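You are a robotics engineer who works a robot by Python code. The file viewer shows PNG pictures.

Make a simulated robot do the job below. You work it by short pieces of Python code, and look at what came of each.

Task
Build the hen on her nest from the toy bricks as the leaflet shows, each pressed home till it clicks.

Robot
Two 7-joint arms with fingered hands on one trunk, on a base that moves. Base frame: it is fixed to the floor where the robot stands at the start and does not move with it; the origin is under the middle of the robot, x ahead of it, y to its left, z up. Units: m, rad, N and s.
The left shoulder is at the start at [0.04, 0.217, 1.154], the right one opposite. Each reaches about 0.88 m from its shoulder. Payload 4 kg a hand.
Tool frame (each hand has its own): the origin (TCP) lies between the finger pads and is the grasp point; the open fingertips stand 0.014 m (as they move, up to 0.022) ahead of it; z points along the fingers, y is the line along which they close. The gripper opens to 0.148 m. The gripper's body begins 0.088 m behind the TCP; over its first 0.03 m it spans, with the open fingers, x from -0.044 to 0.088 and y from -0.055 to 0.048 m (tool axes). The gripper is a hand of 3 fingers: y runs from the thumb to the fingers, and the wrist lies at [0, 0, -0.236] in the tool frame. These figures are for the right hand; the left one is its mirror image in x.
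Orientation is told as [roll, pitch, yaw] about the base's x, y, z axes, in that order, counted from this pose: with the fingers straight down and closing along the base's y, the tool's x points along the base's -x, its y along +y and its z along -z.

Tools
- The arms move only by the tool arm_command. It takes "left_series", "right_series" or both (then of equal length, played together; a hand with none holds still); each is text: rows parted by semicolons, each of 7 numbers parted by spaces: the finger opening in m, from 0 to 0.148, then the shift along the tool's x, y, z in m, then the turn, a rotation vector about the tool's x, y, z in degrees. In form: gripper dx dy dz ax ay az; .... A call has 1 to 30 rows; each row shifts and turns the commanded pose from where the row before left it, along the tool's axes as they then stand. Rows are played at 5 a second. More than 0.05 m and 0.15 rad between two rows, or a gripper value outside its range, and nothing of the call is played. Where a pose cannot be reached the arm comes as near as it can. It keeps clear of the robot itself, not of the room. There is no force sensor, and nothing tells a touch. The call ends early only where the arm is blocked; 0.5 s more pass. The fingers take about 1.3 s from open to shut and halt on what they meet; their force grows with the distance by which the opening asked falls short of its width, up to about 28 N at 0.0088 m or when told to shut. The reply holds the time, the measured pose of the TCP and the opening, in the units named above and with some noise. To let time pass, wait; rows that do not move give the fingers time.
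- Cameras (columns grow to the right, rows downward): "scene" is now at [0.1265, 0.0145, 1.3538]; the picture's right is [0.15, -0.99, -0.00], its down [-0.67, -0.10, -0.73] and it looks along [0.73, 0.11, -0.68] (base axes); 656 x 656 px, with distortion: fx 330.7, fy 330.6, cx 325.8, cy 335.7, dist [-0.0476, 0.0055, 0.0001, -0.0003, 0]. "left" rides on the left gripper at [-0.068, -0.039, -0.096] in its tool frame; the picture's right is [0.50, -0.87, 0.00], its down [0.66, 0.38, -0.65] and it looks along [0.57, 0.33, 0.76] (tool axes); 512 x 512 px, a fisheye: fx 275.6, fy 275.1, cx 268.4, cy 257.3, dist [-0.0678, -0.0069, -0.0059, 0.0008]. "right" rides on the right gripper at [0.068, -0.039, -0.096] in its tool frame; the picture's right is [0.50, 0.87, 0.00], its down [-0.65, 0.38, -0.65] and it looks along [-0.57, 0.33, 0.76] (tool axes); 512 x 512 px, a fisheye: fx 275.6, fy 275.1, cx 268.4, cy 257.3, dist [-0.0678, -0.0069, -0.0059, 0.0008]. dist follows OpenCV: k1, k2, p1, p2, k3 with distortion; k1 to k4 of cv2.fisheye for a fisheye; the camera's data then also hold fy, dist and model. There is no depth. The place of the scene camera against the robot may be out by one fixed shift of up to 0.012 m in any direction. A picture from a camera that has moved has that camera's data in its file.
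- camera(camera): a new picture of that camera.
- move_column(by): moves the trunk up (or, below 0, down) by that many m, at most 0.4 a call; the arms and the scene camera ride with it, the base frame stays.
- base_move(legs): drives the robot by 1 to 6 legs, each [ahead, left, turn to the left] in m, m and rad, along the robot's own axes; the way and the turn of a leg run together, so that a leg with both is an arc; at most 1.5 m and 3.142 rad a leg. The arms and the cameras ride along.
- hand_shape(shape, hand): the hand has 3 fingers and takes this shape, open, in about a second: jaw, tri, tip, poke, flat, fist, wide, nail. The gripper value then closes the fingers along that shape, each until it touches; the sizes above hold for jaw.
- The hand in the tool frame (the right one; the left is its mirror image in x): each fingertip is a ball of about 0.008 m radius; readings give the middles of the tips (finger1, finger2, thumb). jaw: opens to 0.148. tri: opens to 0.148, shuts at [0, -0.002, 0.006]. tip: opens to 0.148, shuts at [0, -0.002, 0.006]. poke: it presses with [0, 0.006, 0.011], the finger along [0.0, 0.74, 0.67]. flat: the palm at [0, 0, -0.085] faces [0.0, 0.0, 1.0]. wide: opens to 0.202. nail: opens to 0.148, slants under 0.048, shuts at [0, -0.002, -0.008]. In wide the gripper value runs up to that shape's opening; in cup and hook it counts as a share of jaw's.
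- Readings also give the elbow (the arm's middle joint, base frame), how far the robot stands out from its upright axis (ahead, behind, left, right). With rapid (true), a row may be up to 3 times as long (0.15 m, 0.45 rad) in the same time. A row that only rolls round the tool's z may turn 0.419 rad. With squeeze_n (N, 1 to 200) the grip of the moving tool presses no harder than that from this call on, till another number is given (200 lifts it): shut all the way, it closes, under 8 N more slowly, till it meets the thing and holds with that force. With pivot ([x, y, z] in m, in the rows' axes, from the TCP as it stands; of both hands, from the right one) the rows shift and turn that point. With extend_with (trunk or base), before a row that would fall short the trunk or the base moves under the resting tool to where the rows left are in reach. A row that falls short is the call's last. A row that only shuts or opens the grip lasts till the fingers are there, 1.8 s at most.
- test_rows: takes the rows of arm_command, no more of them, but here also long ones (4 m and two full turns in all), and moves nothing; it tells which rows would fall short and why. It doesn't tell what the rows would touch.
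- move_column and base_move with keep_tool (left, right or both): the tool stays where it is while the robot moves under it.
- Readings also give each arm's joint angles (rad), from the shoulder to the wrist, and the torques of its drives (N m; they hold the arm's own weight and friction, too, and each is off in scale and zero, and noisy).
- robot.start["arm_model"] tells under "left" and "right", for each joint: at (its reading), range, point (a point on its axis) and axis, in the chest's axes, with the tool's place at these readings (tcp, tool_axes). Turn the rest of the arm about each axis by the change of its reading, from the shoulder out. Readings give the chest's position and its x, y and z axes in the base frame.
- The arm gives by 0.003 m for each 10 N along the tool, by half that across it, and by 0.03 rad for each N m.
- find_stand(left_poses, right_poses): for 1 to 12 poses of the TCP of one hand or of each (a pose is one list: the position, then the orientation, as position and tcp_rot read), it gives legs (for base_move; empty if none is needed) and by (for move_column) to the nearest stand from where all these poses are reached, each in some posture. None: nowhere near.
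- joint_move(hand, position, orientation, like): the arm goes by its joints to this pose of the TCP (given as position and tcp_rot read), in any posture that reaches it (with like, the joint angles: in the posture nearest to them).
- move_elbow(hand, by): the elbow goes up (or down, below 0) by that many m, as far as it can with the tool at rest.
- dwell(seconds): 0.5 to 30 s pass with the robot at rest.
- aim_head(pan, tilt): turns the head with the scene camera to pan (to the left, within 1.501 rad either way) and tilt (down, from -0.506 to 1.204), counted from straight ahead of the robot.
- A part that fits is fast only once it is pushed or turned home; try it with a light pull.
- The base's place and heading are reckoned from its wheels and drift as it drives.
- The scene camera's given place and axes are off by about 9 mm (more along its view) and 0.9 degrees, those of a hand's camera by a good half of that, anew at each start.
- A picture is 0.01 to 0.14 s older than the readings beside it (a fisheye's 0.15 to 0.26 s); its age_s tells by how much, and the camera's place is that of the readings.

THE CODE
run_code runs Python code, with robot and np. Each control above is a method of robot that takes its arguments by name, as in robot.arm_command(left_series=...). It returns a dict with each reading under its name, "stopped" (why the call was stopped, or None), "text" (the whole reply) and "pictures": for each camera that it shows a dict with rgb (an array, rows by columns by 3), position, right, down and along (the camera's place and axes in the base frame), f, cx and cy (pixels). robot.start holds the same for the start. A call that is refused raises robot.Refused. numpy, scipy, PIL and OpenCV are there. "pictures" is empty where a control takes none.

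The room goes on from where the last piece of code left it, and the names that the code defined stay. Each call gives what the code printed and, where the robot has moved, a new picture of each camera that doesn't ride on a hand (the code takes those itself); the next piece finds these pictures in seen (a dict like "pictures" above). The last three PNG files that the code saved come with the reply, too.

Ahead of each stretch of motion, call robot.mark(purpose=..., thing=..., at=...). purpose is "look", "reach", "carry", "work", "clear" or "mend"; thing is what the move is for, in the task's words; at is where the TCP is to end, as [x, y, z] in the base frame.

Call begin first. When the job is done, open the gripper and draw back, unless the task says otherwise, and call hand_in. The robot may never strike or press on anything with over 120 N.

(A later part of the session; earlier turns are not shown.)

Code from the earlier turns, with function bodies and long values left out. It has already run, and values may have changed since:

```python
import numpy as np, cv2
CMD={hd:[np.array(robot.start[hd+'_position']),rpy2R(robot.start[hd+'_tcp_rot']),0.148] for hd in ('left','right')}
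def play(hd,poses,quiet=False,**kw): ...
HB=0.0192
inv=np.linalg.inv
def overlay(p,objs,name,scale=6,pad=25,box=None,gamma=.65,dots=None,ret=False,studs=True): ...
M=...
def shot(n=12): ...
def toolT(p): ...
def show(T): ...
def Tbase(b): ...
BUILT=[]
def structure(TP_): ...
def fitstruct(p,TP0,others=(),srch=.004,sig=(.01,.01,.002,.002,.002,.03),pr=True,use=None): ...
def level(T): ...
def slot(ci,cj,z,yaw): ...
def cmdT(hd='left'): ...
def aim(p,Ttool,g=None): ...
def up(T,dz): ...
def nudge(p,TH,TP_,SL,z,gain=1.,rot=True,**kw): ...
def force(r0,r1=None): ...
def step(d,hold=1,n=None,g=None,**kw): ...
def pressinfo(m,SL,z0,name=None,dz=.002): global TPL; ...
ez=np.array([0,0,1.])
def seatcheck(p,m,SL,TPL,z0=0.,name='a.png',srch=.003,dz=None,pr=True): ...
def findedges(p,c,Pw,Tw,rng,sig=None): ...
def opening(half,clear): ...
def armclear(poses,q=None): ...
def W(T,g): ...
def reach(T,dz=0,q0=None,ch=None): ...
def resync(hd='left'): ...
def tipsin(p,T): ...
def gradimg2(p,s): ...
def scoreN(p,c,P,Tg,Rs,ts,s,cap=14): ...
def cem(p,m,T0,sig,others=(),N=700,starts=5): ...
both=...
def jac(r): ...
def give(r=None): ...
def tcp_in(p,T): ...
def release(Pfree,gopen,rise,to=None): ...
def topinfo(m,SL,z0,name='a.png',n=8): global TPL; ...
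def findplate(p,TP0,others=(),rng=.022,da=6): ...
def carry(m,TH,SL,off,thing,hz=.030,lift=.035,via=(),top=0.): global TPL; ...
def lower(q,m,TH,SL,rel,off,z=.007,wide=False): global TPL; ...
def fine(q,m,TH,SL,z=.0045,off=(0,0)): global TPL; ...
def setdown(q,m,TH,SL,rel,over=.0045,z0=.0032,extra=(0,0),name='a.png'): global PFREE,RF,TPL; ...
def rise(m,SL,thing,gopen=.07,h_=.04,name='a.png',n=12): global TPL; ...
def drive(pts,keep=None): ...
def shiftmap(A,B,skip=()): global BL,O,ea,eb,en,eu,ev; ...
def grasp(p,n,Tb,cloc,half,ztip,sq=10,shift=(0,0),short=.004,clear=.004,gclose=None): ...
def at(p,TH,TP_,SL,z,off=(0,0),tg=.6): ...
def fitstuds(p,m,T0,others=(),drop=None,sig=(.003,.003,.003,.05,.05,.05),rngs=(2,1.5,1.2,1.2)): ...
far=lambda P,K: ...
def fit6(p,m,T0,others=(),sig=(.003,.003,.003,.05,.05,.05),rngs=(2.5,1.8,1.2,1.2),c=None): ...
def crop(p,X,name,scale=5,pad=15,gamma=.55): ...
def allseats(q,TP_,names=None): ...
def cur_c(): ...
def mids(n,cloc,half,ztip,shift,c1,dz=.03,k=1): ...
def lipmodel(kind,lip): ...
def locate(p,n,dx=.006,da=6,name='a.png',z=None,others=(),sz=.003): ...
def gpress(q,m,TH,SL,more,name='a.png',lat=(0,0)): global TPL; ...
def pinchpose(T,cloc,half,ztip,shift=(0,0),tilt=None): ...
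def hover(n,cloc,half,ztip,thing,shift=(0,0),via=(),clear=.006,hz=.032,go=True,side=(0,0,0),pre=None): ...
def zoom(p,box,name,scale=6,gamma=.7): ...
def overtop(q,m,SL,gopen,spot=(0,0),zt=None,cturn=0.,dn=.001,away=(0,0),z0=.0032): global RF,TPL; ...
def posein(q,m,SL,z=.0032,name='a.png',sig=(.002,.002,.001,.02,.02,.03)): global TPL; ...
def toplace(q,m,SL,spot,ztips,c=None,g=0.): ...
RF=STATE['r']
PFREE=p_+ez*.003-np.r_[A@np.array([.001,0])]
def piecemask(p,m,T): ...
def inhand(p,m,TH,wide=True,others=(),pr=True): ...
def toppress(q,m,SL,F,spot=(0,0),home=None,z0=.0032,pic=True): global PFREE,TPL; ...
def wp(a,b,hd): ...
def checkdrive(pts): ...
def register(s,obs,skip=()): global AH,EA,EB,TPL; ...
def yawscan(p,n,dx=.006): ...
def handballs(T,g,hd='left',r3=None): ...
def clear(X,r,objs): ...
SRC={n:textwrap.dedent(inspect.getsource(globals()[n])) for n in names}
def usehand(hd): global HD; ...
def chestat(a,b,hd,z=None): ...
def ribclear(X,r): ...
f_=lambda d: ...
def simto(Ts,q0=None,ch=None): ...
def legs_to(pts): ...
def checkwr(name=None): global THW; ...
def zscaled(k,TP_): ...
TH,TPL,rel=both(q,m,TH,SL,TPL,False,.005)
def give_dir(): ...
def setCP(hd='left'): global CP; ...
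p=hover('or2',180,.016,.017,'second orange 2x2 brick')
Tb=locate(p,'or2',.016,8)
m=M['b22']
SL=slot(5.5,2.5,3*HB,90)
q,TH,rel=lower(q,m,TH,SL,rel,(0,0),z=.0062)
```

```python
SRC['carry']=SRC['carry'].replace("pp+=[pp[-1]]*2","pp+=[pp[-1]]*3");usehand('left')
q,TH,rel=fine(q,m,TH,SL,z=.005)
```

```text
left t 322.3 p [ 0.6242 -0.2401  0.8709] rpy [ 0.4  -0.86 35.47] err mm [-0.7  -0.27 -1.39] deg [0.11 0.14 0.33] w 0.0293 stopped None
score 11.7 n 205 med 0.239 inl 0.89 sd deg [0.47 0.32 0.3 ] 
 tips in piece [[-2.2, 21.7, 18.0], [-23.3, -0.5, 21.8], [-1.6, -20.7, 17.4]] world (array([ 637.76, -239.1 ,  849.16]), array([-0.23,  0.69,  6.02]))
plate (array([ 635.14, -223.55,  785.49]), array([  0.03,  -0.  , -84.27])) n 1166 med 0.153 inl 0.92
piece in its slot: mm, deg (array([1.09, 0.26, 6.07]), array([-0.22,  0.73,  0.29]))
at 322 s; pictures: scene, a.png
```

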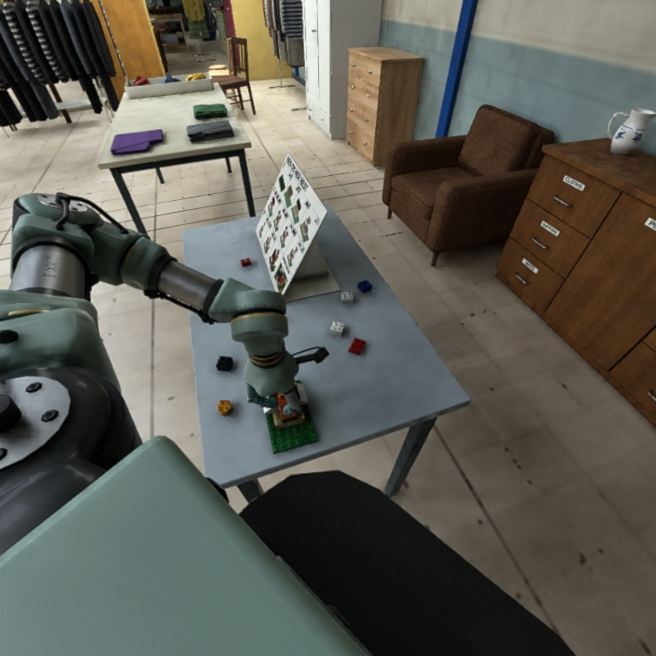

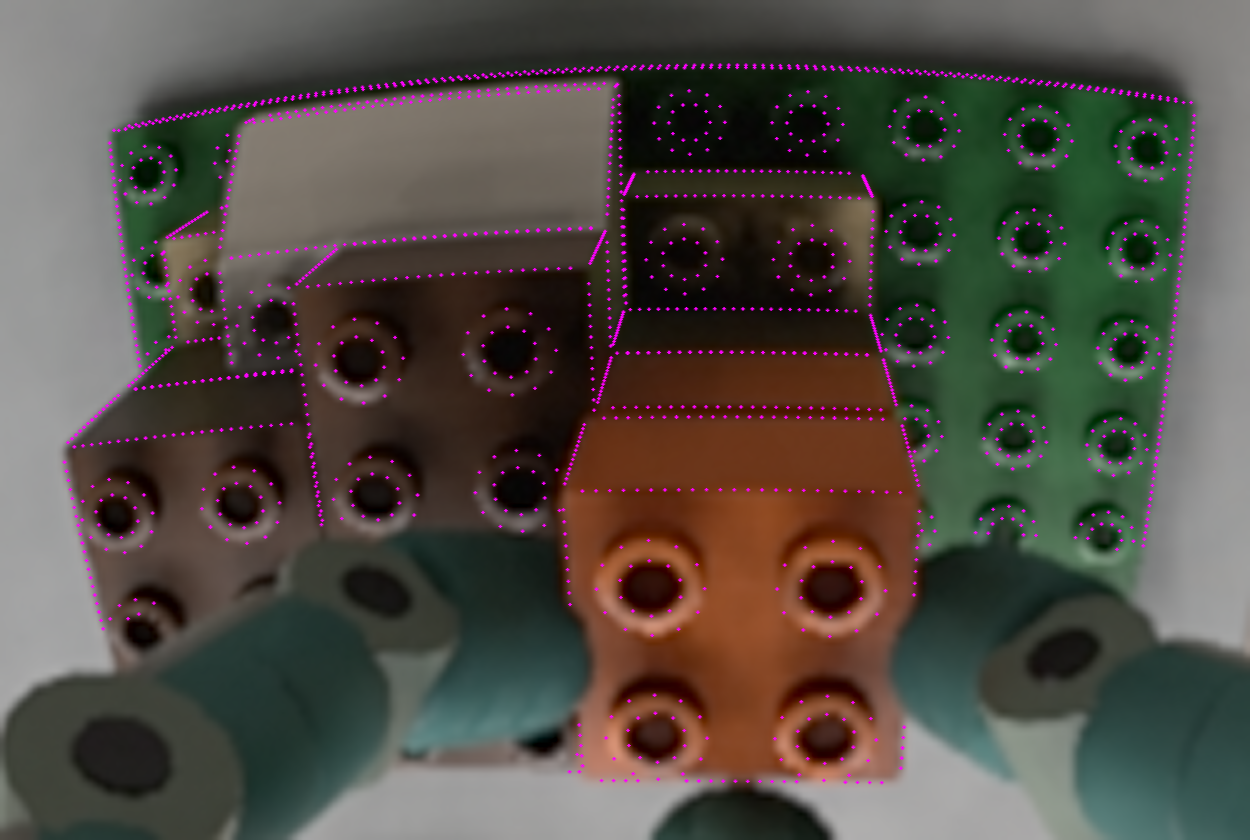

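```python
robot.mark(purpose='work',thing='second orange 2x2 brick',at=list(map(float,(TPL@SL@inv(TH))[:3,3])))
setCP();q,TH,rel=setdown(q,m,TH,SL,rel,over=.0025)
```

```text
CP [-0.17  0.02 -1.  ]
left t 323.0 p [ 0.6254 -0.2408  0.8684] rpy [ 0.46 -1.03 35.41] err mm [ 1.97 -0.65  1.49] deg [0.26 0.03 0.27] w 0.0294 stopped None
F [-0.4  1.7  4.8] [[-0.0205, 0.0137, 0.0059], [0.0086, 0.0048, 0.0013], [-0.0002, -0.0235, 0.0057]]
score 11.3 n 203 med 0.156 inl 0.88 sd deg [0.44 0.37 0.29] 
 tips in piece [[-2.4, 21.7, 17.6], [-23.5, -0.4, 21.5], [-2.0, -20.7, 17.1]] world (array([ 637.71, -238.34,  847.95]), array([-0.07,  0.09,  6.12]))
plate (array([ 635.46, -223.12,  786.53]), array([  0.07,  -0.  , -84.25])) n 1147 med 0.142 inl 0.9
piece in its slot: mm, deg (array([0.79, 0.63, 3.82]), array([-0.07,  0.16,  0.36]))
at 323 s; pictures: scene, a.png
```

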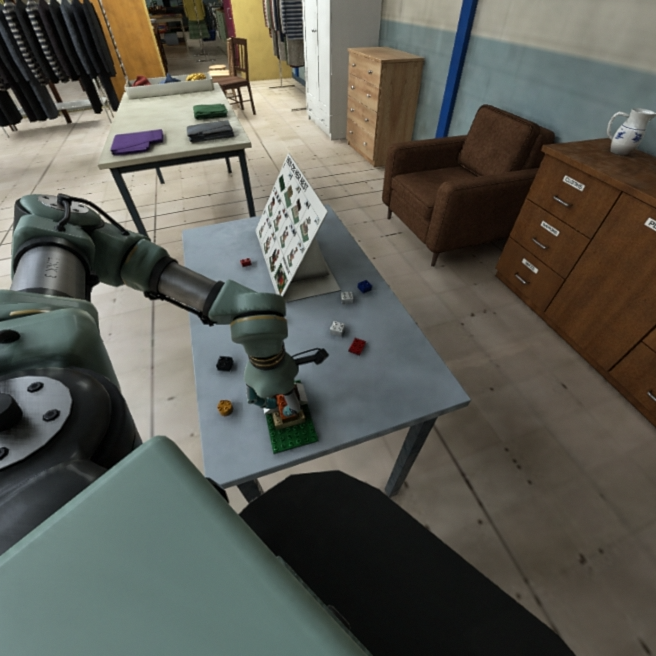

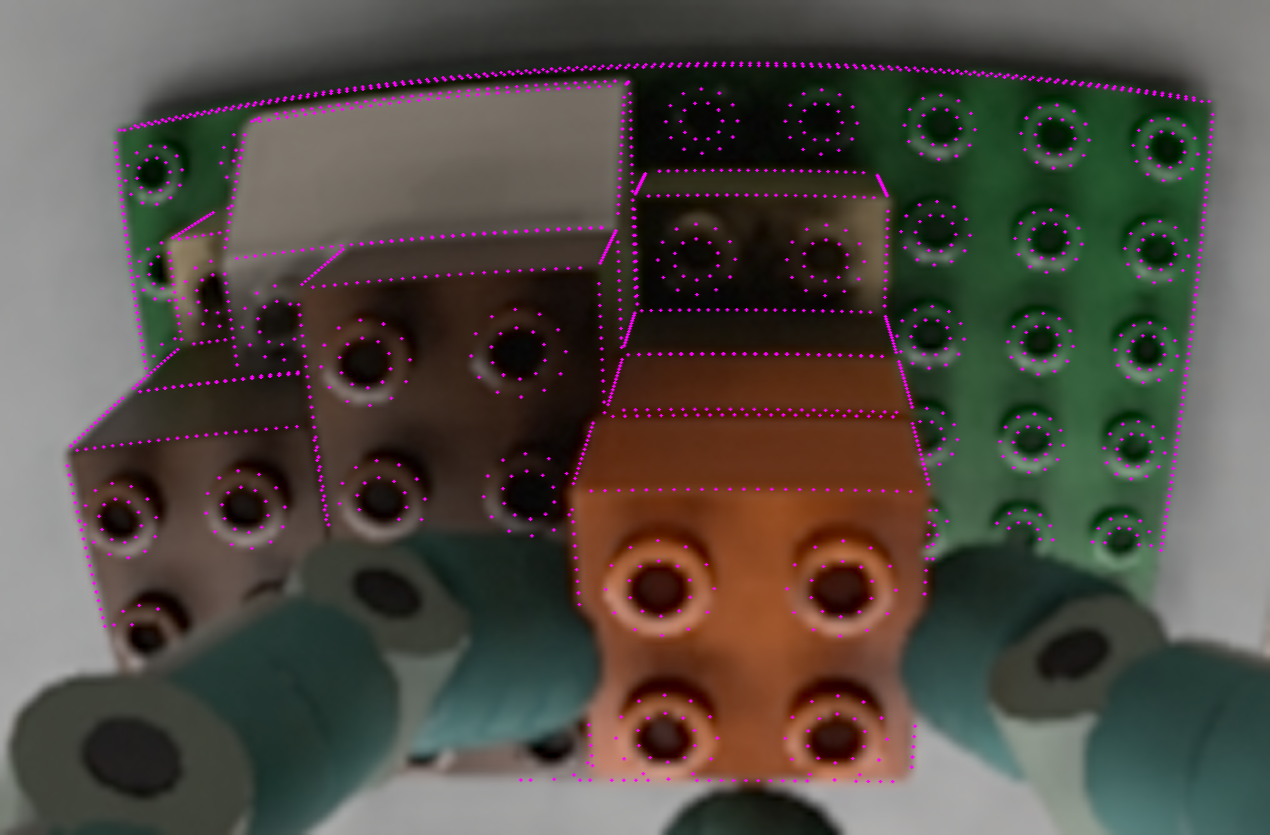

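```python
def slide(q,m,TH,SL,d,dz=0.,name='a.png'):
    global TPL,PFREE
    p,R,g=CMD[HD];v=(TPL@SL)[:3,:2]@np.array(d);PFREE=PFREE+v
    play(HD,[(p+v+ez*dz,R,g)]*3);print('F',force(RF).round(1))
    q=shot(10);TH,TPL,rel=both(q,m,TH,SL,TPL,name=name);return q,TH,rel
q,TH,rel=slide(q,m,TH,SL,(-.0009,-.001))
```

```text
left t 323.6 p [ 0.6253 -0.241   0.8682] rpy [ 0.46 -1.15 35.41] err mm [2.67 0.23 1.29] deg [ 0.32 -0.06  0.27] w 0.0294 stopped None
F [1.4 2.  3.9]
score 11.0 n 207 med 0.165 inl 0.88 sd deg [0.44 0.38 0.29] 
 tips in piece [[-2.0, 21.4, 17.5], [-23.2, -0.5, 21.2], [-2.0, -20.9, 16.8]] world (array([ 637.09, -238.6 ,  847.1 ]), array([-0.3 ,  0.09,  6.43]))
plate (array([ 634.86, -223.07,  786.11]), array([  0.03,  -0.02, -84.25])) n 1158 med 0.149 inl 0.91
piece in its slot: mm, deg (array([0.69, 0.31, 3.38]), array([-0.29,  0.12,  0.67]))
at 324 s; pictures: scene, a.png
```

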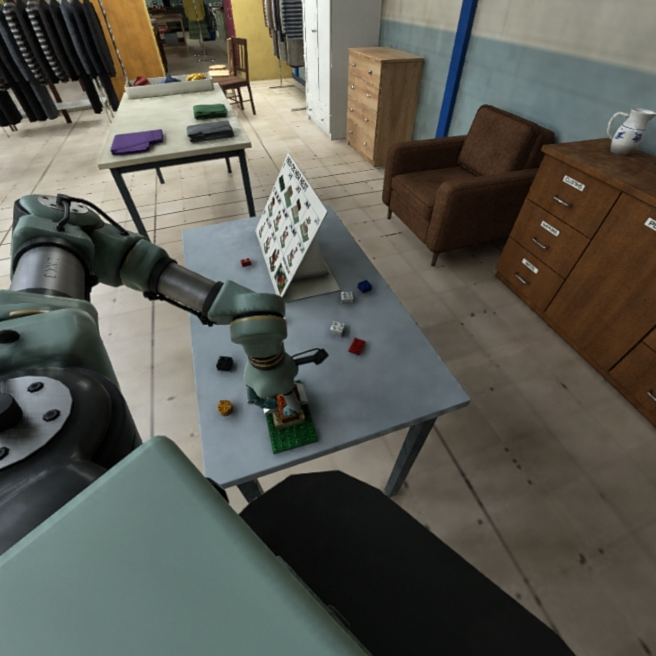

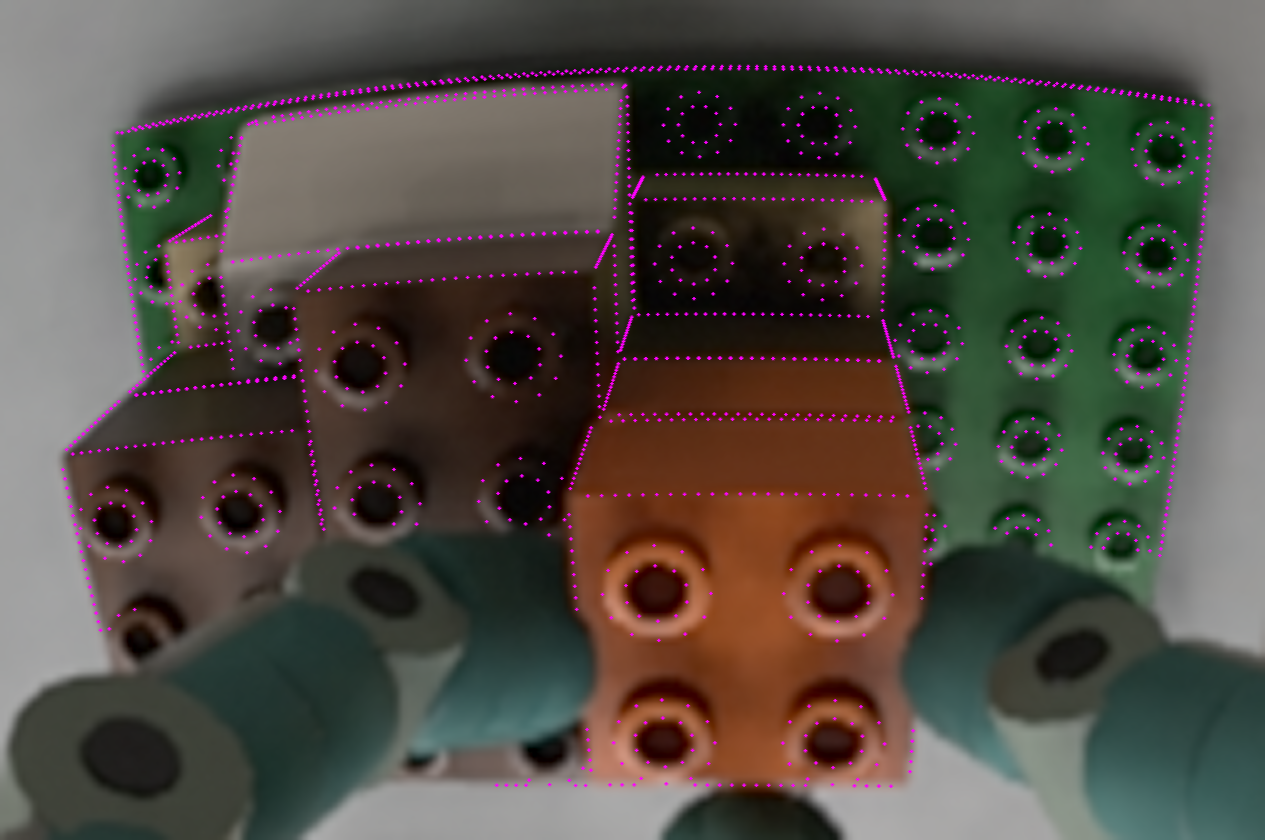

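```python
q,TH,rel=slide(q,m,TH,SL,(-.0012,-.0004))
```

```text
left t 324.3 p [ 0.6218 -0.2418  0.8688] rpy [ 0.46 -1.15 35.41] err mm [ 0.32 -0.05  1.89] deg [ 0.32 -0.06  0.27] w 0.0294 stopped None
F [1.6 0.9 1.8]
score 11.8 n 208 med 0.173 inl 0.85 sd deg [0.44 0.44 0.29] 
 tips in piece [[-2.3, 21.4, 17.1], [-23.2, -0.7, 21.3], [-1.5, -21.4, 16.0]] world (array([ 636.13, -238.61,  845.77]), array([ 0.18, -0.48,  5.93]))
plate (array([ 634.9 , -222.57,  785.4 ]), array([  0.03,   0.  , -84.24])) n 1150 med 0.147 inl 0.9
piece in its slot: mm, deg (array([-0.36, -0.09,  2.77]), array([ 0.18, -0.45,  0.16]))
at 324 s; pictures: scene, a.png
```

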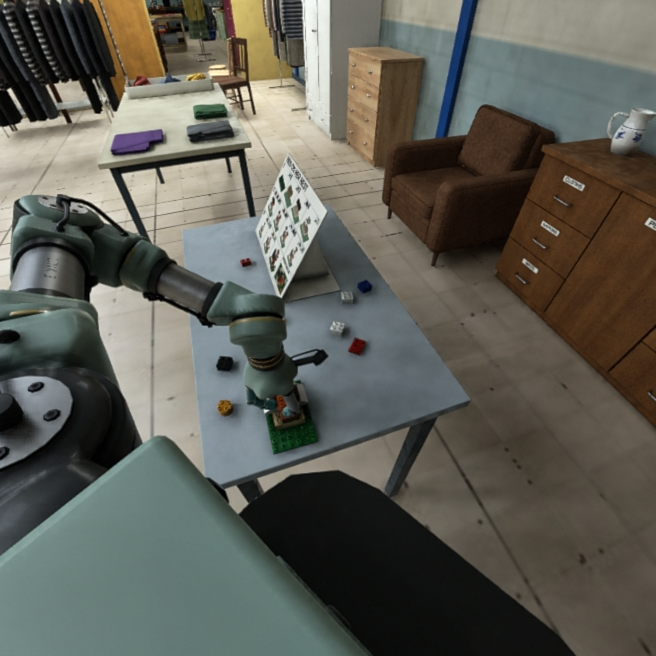

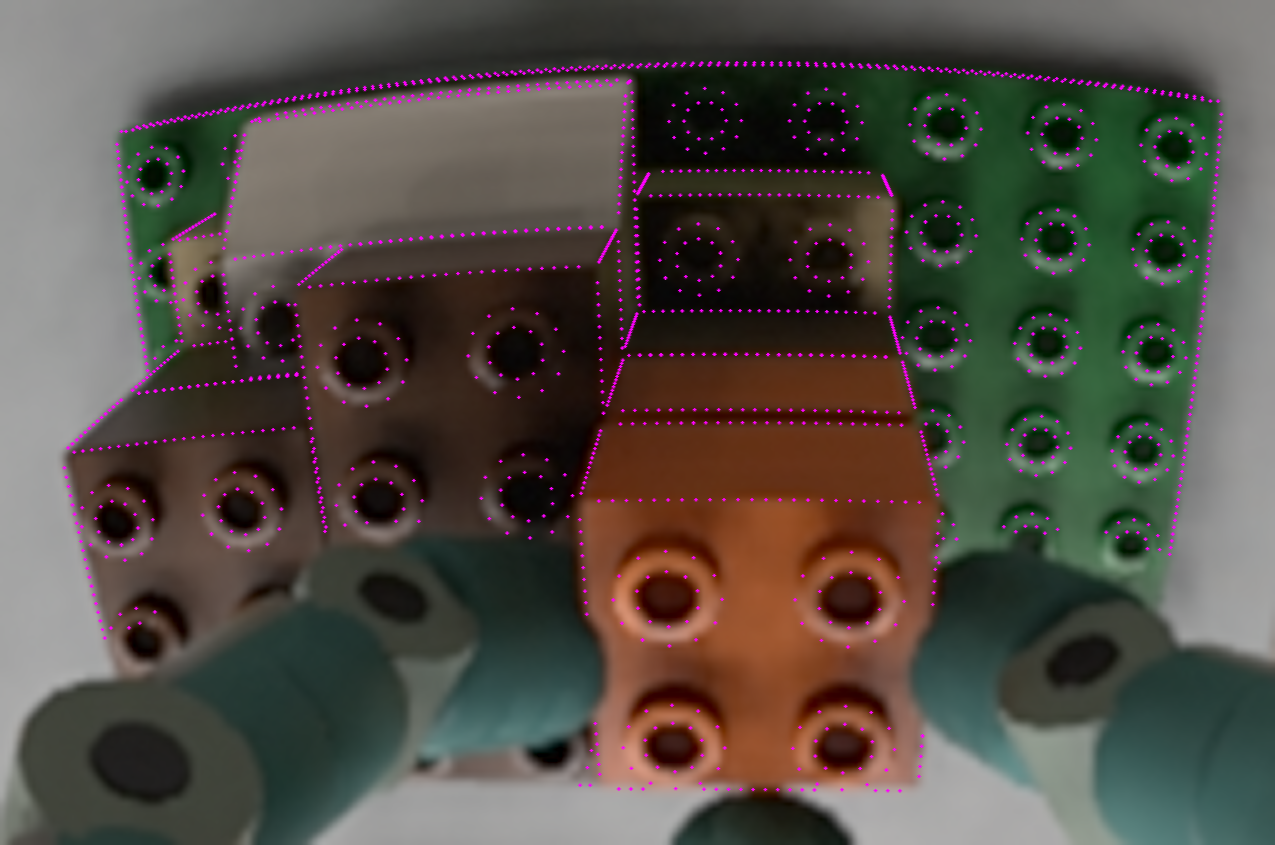

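```python
q,TH,rel=gpress(q,m,TH,SL,.009,lat=(.0008,0))
```

```text
left t 325.4 p [ 0.6228 -0.2421  0.8626] rpy [ 0.4  -1.38 35.41] err mm [ 2.04 -0.63  4.69] deg [ 0.41 -0.28  0.27] w 0.0302 stopped None
F [ 1.3  1.1 14.5] [[-0.0205, 0.0137, 0.0059], [0.0086, 0.0048, 0.0013], [0.0005, -0.0229, 0.0049]]
score 10.4 n 197 med 0.178 inl 0.9 sd deg [0.49 0.4  0.27] 
 tips in piece [[-1.9, 21.1, 16.0], [-22.9, -1.1, 20.0], [-2.2, -21.2, 16.2]] world (array([ 636.25, -239.87,  843.16]), array([-0.03, -0.71,  5.77]))
plate (array([ 635.09, -223.91,  786.09]), array([  0.04,  -0.02, -84.35])) n 1136 med 0.149 inl 0.9
piece in its slot: mm, deg (array([-0.38, -0.01, -0.53]), array([-0.01, -0.67,  0.11]))
at 325 s; pictures: scene, a.png
```

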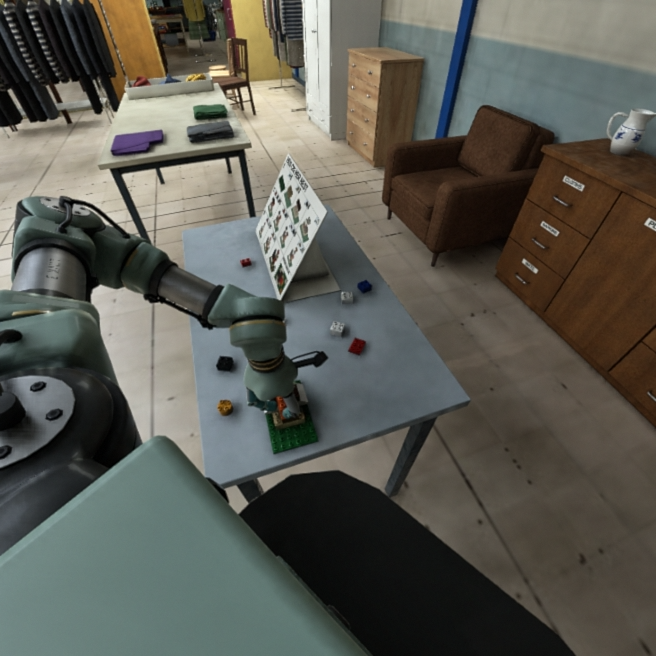

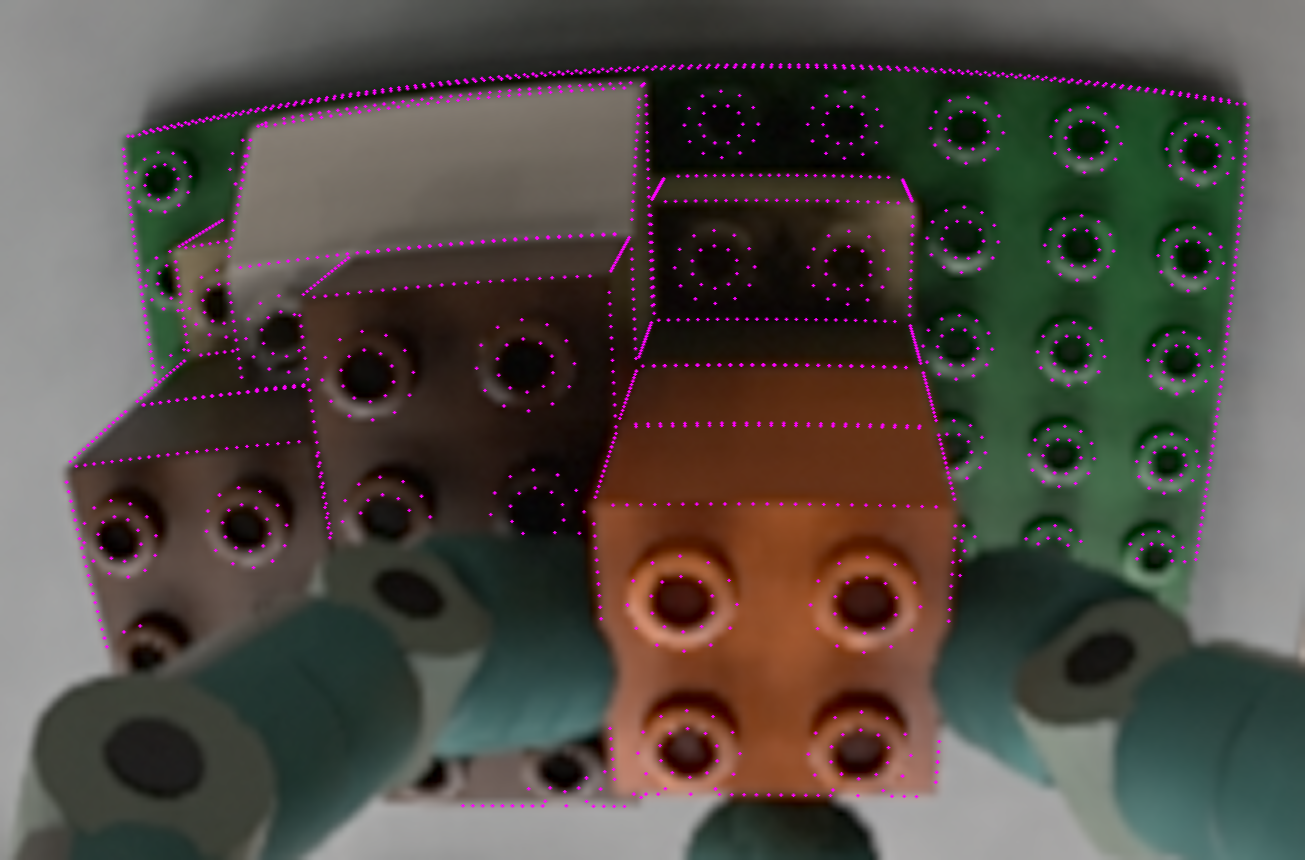

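```python
q=overtop(q,m,SL,opening(.016,.001),(0,0),dn=.005,z0=0.,zt=m['H']+.0041+.0093+.006+.005)
q=toppress(q,m,SL,24,(0,0),z0=0.)
q,rel=rise(m,SL,'second orange 2x2 brick',opening(.016,.006),h_=.03)
```

```text
left t 329.2 p [ 0.6366 -0.2405  0.8887] rpy [-0.11 -0.23 35.92] err mm [ 1.17 -1.13 -0.41] deg [ 0.04 -0.25  0.27] w 0.0002 stopped None
plate (array([ 635.25, -224.34,  785.47]), array([  0.05,  -0.01, -84.22])) n 1191 med 0.123 inl 0.92
tips in slot [[4.7, 4.0, 39.7], [-5.1, -1.5, 40.7], [4.2, -6.6, 39.9]]
left t 330.9 p [ 0.6336 -0.2396  0.8812] rpy [ 0.11 -0.63 35.92] err mm [ 1.14 -1.67  8.75] deg [ 0.46 -0.44  0.27] w 0.0002 stopped None
plate (array([ 634.38, -225.25,  785.69]), array([  0.02,  -0.03, -84.18])) n 1077 med 0.136 inl 0.91
F [-2.8  1.9 24. ] tips in slot [[2.6, 5.3, 31.7], [-6.8, 1.9, 33.5], [1.2, -4.1, 32.4]]
left t 332.8 p [ 0.6335 -0.2399  0.9113] rpy [-0.23 -0.29 35.92] err mm [-0.54 -1.76 -0.51] deg [-0.02 -0.37  0.27] w 0.0529 stopped None
plate (array([ 635.35, -223.98,  784.42]), array([  0.03,  -0.02, -84.16])) n 1226 med 0.135 inl 0.9
score 10.2 n 212 inl 0.99 in slot: mm, deg (array([ 0.05,  0.11, -0.39]), array([-0.02, -0.7 ,  0.32])) bottom z -0.6..-0.2
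at 333 s; pictures: scene, a.png
```

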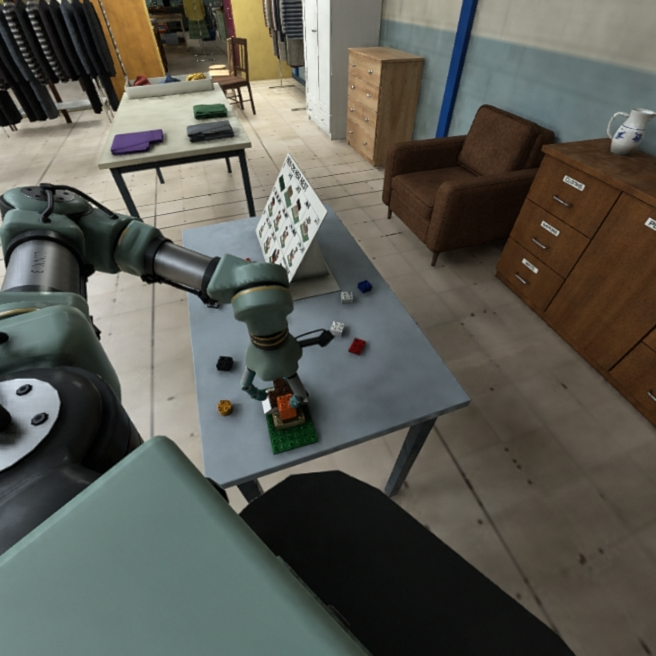

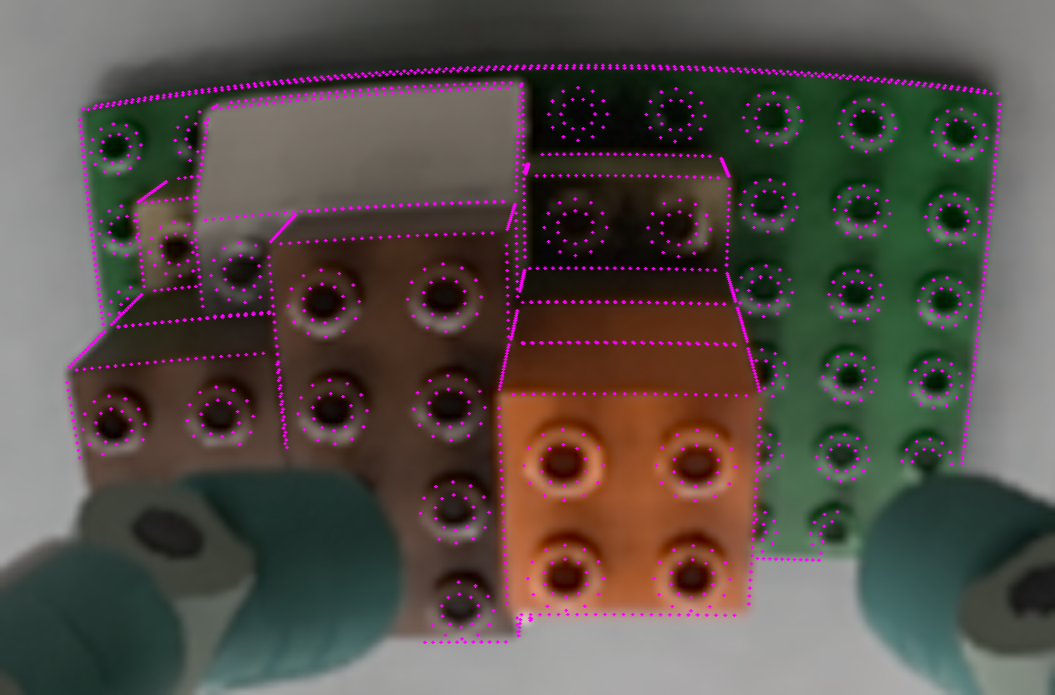

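```python
BUILT.append(('or2',m,SL))
p=hover('blk',180,.016,.017,'black 2x2 brick')
Tb=locate(p,'blk',.012,8)
checkwr()
```

```text
11 every row is in reach leaflet 0.197 (np.float64(0.283), array([ 1.38,  1.54, -2.01,  1.63, -1.92,  1.11, -2.23]), np.float64(0.0))
left t 335.2 p [ 0.4835 -0.0502  0.8366] rpy [ 0.17  0.06 11.57] err mm [ 1.24 -1.23  1.6 ] deg [0.16 0.09 0.24] w 0.0533 stopped None
[1.3, 1.564, -1.915, 1.665, -1.946, 1.121, -2.21]
blk score 8.3 moved [ 1.8 -4.3] (array([497.23, -57.74, 775.78]), array([  0.  ,   0.  , -17.46])) 216 0.92
score 11.2 n 155 med 0.186 inl 0.85 sd deg [0.31 0.34 0.58] 
 tips in piece [[-4.3, -22.1, 13.5], [-17.6, 5.2, 28.8], [9.1, 18.5, 14.0]] world (array([1083.92, -726.38,  938.14]), array([ -0.07,   0.36, -70.27]))
wr in hand, change (array([-0.61,  0.  ,  0.51]), array([-1.54,  1.34, -0.98]))
at 335 s; pictures: scene, a.png
```

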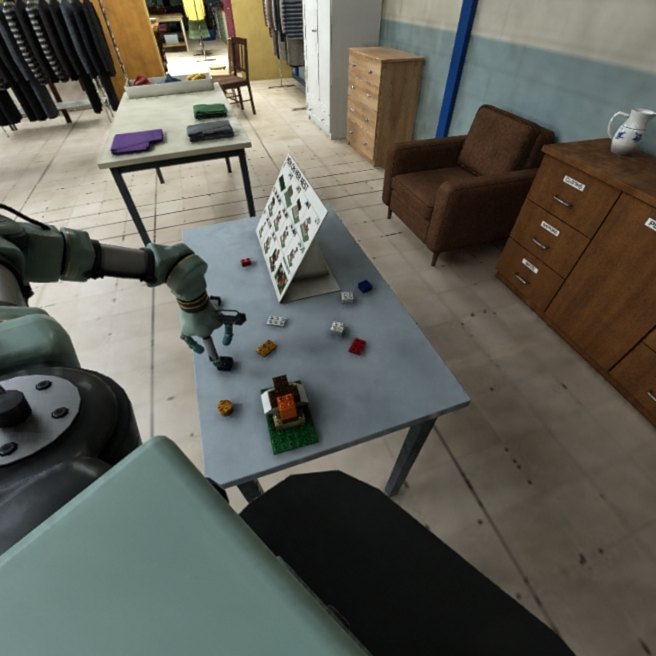

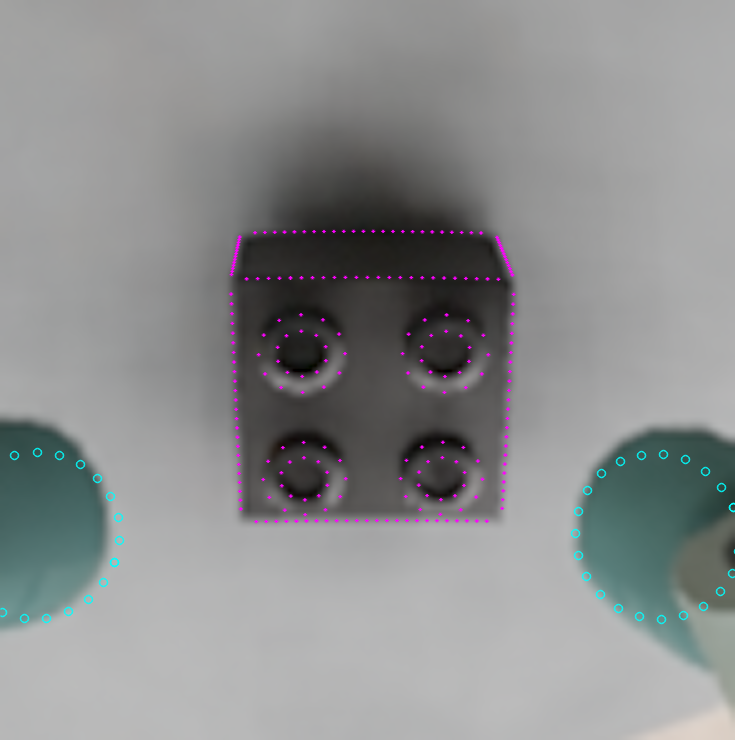

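```python
TH=grasp(p,'blk',up(Tb,.0015),180,.016,.0165,9,gclose=.025)
```

```text
blk score 7.9 moved [-0.3 -0.6] (array([496.95, -58.31, 778.16]), array([  0.  ,   0.  , -17.77])) 195 0.83
 tips before closing [[-0.3, 26.7, 15.2], [-47.7, -0.5, 16.5], [0.9, -30.1, 14.8]]
 rest mm [2.5 0.2 1.4]
left t 338.5 p [ 0.4826 -0.0544  0.8004] rpy [ 0.    0.17 12.49] err mm [-1.93 -1.39  0.33] deg [0.07 0.09 0.25] w 0.0316 stopped None
[[-0.0183, 0.0154, 0.0052], [0.0098, 0.0062, 0.0009], [-0.0002, -0.0241, 0.0054]]
score 7.2 n 175 med 0.234 inl 0.83 sd deg [0.57 0.4  0.33] 
 tips in piece [[0.3, 22.4, 14.8], [-22.2, 3.1, 19.0], [-1.2, -21.0, 15.4]] world (array([493.69, -56.82, 779.88]), array([  1.09,   1.13, -10.08]))
at 339 s; pictures: scene, b.png
```

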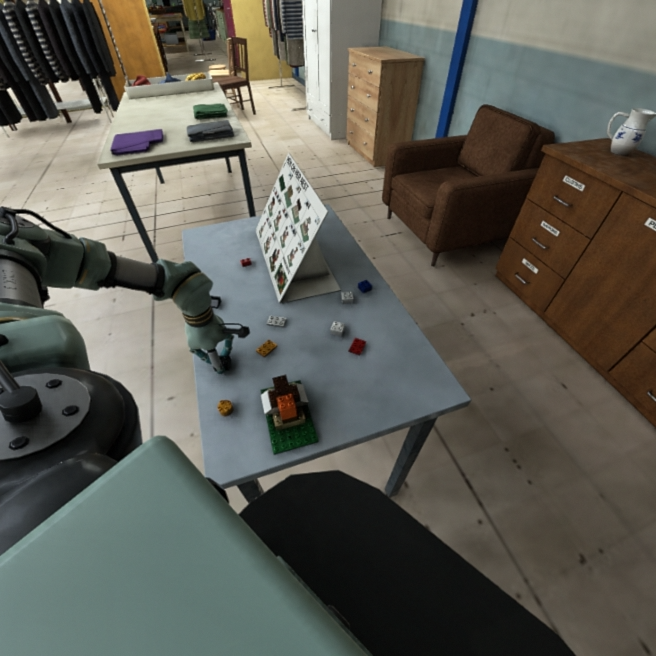

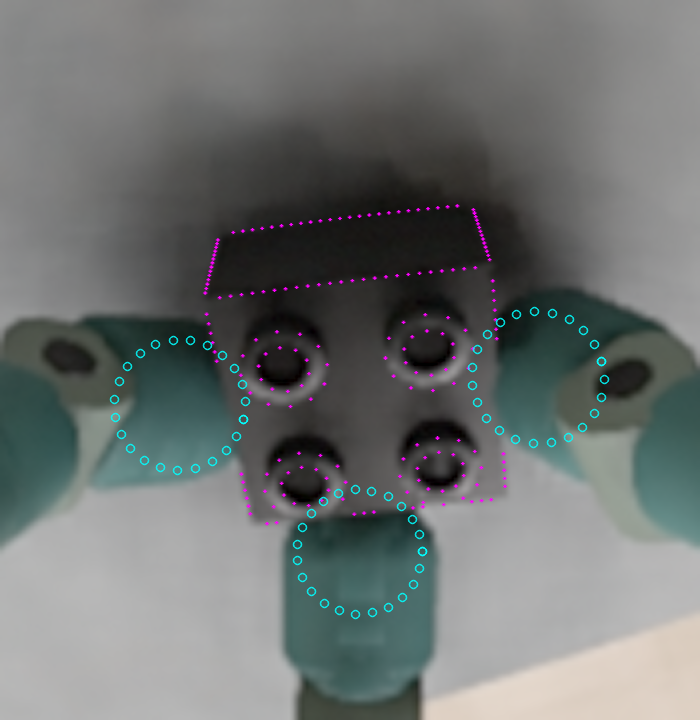

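```python
SL=slot(1.5,2.5,3*HB,0)
q,TH,rel=carry(m,TH,SL,(0,0),'black 2x2 brick',hz=.020,lift=.06,top=.003)
```

```text
16 every row is in reach leaflet 0.199 (np.float64(0.276), array([ 1.39,  1.35, -1.84,  2.09, -2.25,  1.43, -2.79]), np.float64(0.0))
left t 341.8 p [ 0.6291 -0.165   0.8857] rpy [  0.06   0.23 -54.03] err mm [-0.16 -0.56  2.18] deg [0.22 0.09 0.13] w 0.0323 stopped None
[1.422, 1.363, -1.871, 2.112, -2.257, 1.435, -2.782] [[-0.0202, 0.0124, 0.0059], [0.0098, 0.0062, 0.0009], [-0.0006, -0.0253, 0.006]]
score 7.2 n 166 med 0.095 inl 0.95 sd deg [0.63 0.4  0.32] 
 tips in piece [[-1.4, 21.7, 16.0], [-24.7, 1.7, 20.4], [-0.3, -20.8, 15.1]] world (array([ 631.04, -176.33,  861.66]), array([ -1.21,   0.76, -82.88]))
plate (array([ 636.46, -223.19,  784.55]), array([  0.  ,  -0.11, -84.24])) n 1352 med 0.134 inl 0.93
piece in its slot: mm, deg (array([ 0.98, -0.69, 19.61]), array([-1.2 ,  0.87,  1.36]))
at 342 s; pictures: scene, a.png
```

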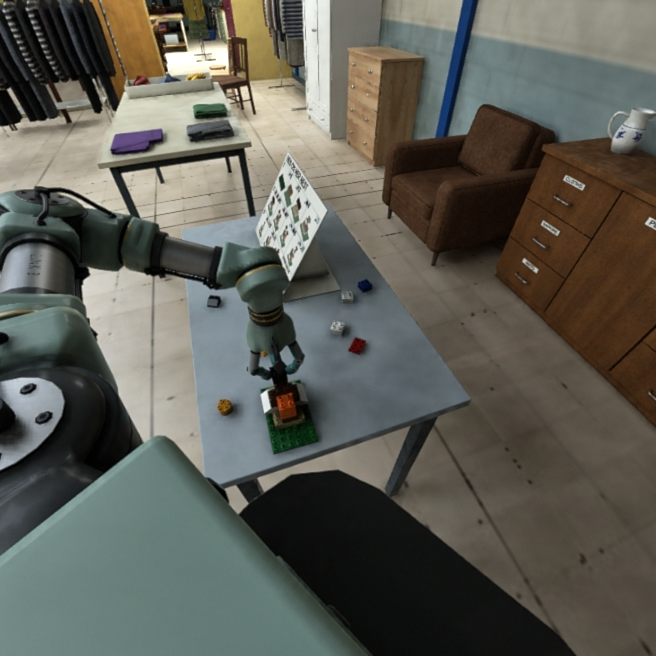

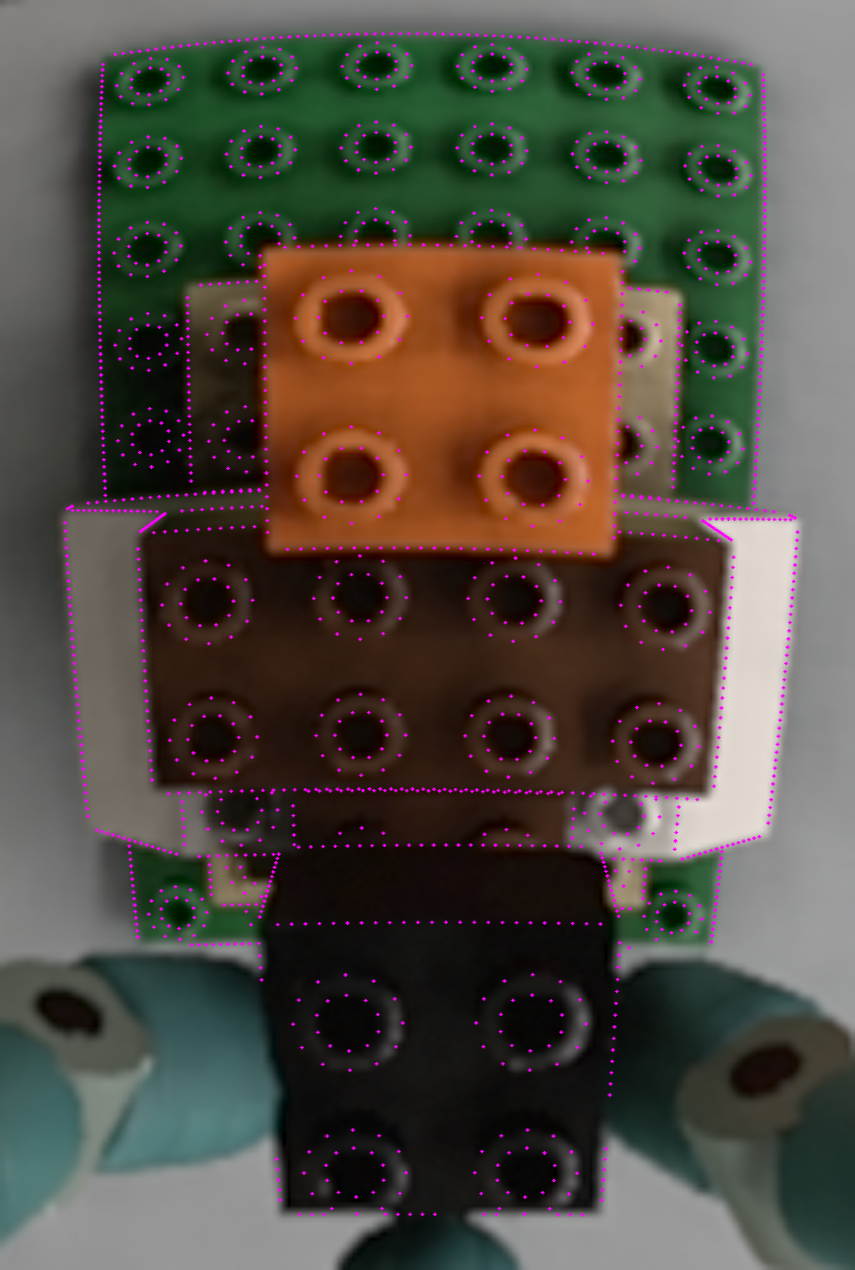

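```python
q,TH,rel=lower(q,m,TH,SL,rel,(0,0),z=.0058)
overlay(q,[(m,toolT(q)@TH)],'b.png',6,30,gamma=.35)
```

```text
left t 342.8 p [ 0.6322 -0.1651  0.8722] rpy [  0.57  -0.63 -55.52] err mm [ 2.31 -1.7   2.48] deg [ 0.18 -0.06  0.  ] w 0.0323 stopped None
score 7.4 n 169 med 0.096 inl 0.96 sd deg [0.54 0.47 0.34] 
 tips in piece [[-1.5, 21.7, 16.0], [-24.8, 1.6, 20.2], [-0.4, -20.8, 14.9]] world (array([ 633.23, -176.46,  848.73]), array([ -0.61,   0.51, -84.48]))
plate (array([ 637.41, -221.83,  783.49]), array([  0.09,   0.05, -84.47])) n 1268 med 0.132 inl 0.93
piece in its slot: mm, deg (array([2.39, 0.31, 7.6 ]), array([-0.7 ,  0.46, -0.  ]))
at 343 s; pictures: scene, a.png, b.png
```

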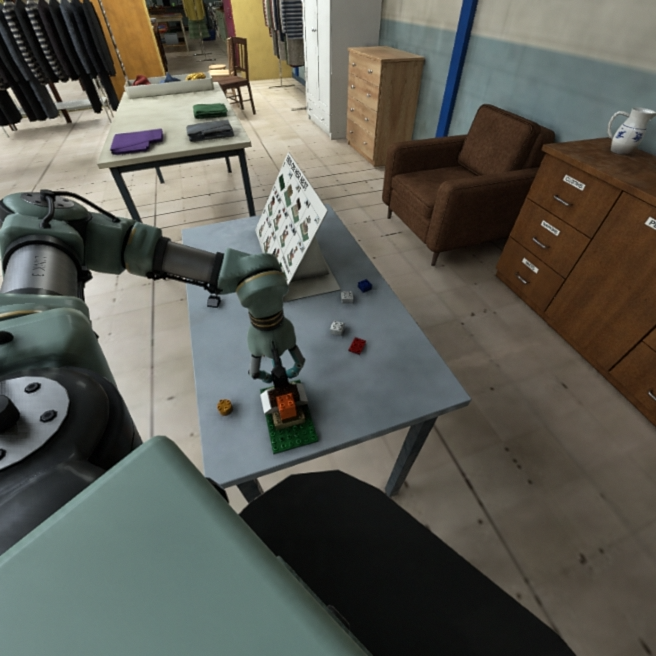

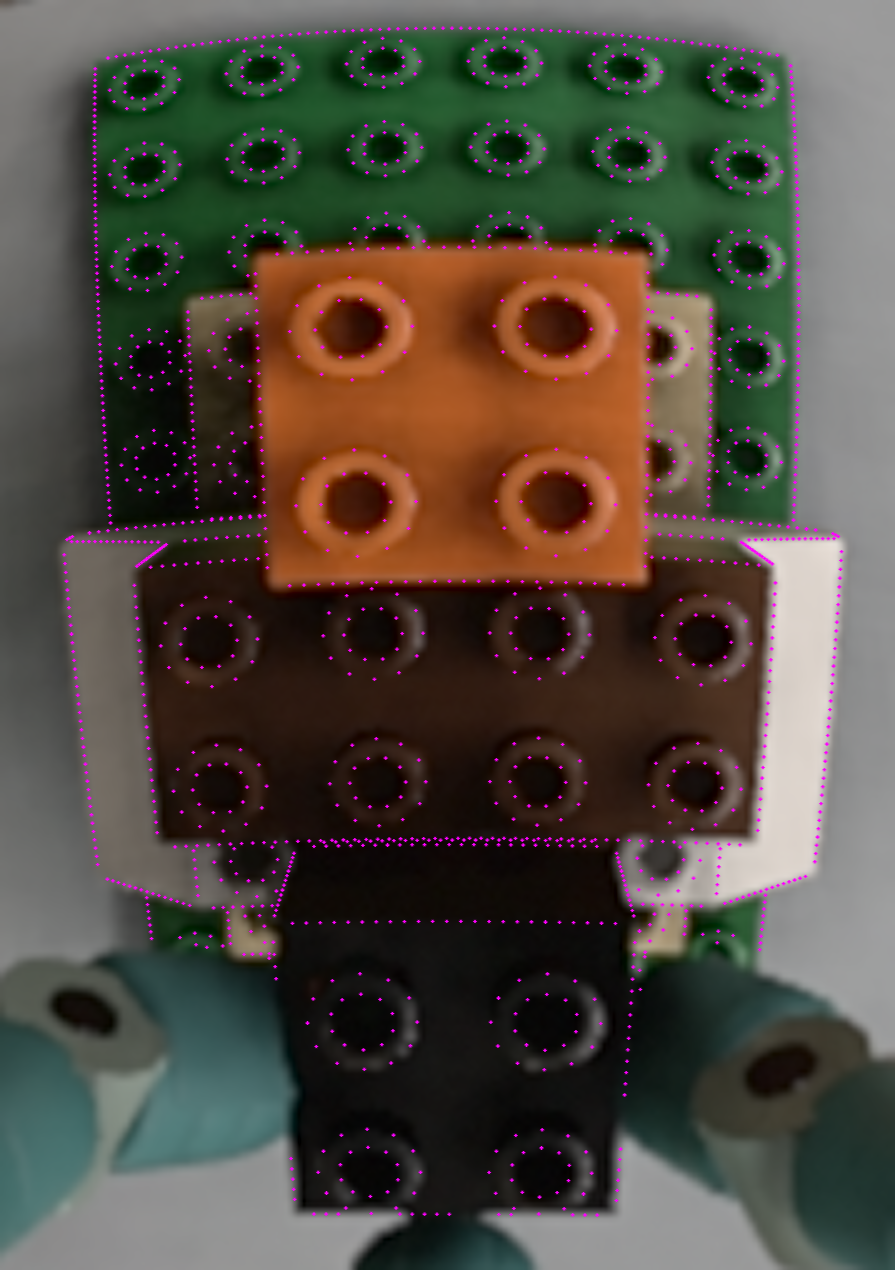

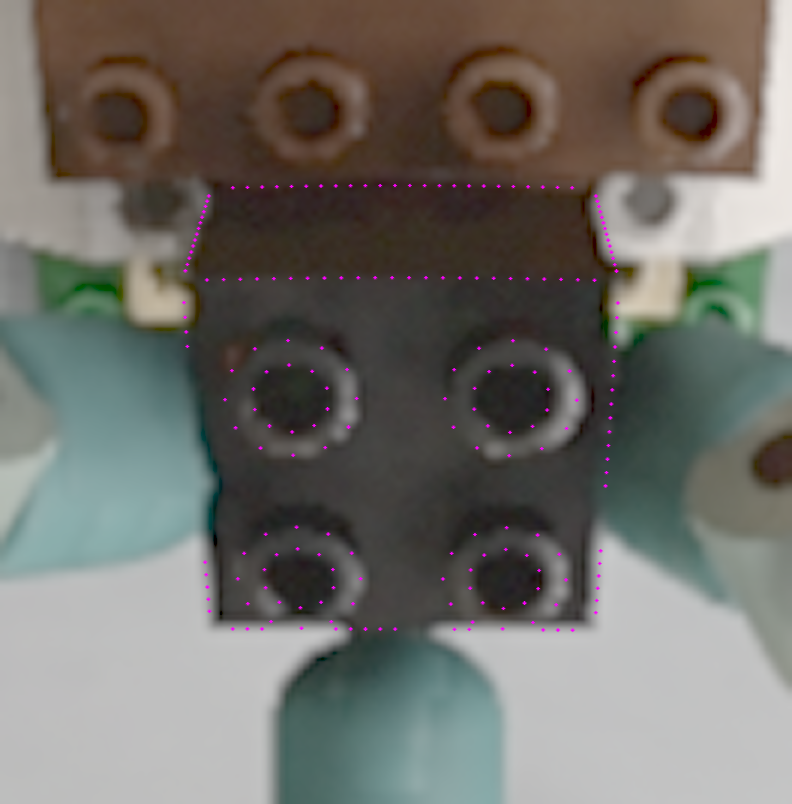

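```python
q,TH,rel=fine(q,m,TH,SL,z=.0052)
```

```text
left t 343.8 p [ 0.631  -0.1609  0.8682] rpy [  0.8   -0.97 -55.46] err mm [ 1.71 -0.01  0.98] deg [ 0.3  -0.05  0.07] w 0.0323 stopped None
score 7.2 n 172 med 0.081 inl 0.94 sd deg [0.57 0.4  0.35] 
 tips in piece [[-1.0, 22.0, 15.1], [-24.8, 1.6, 20.3], [-0.4, -20.9, 15.1]] world (array([ 631.11, -173.29,  847.43]), array([  0.45,   0.28, -84.4 ]))
plate (array([ 635.53, -222.31,  785.57]), array([ -0.01,  -0.01, -84.21])) n 1232 med 0.139 inl 0.92
piece in its slot: mm, deg (array([-1.21,  0.54,  4.27]), array([ 0.46,  0.29, -0.19]))
at 344 s; pictures: scene, a.png
```

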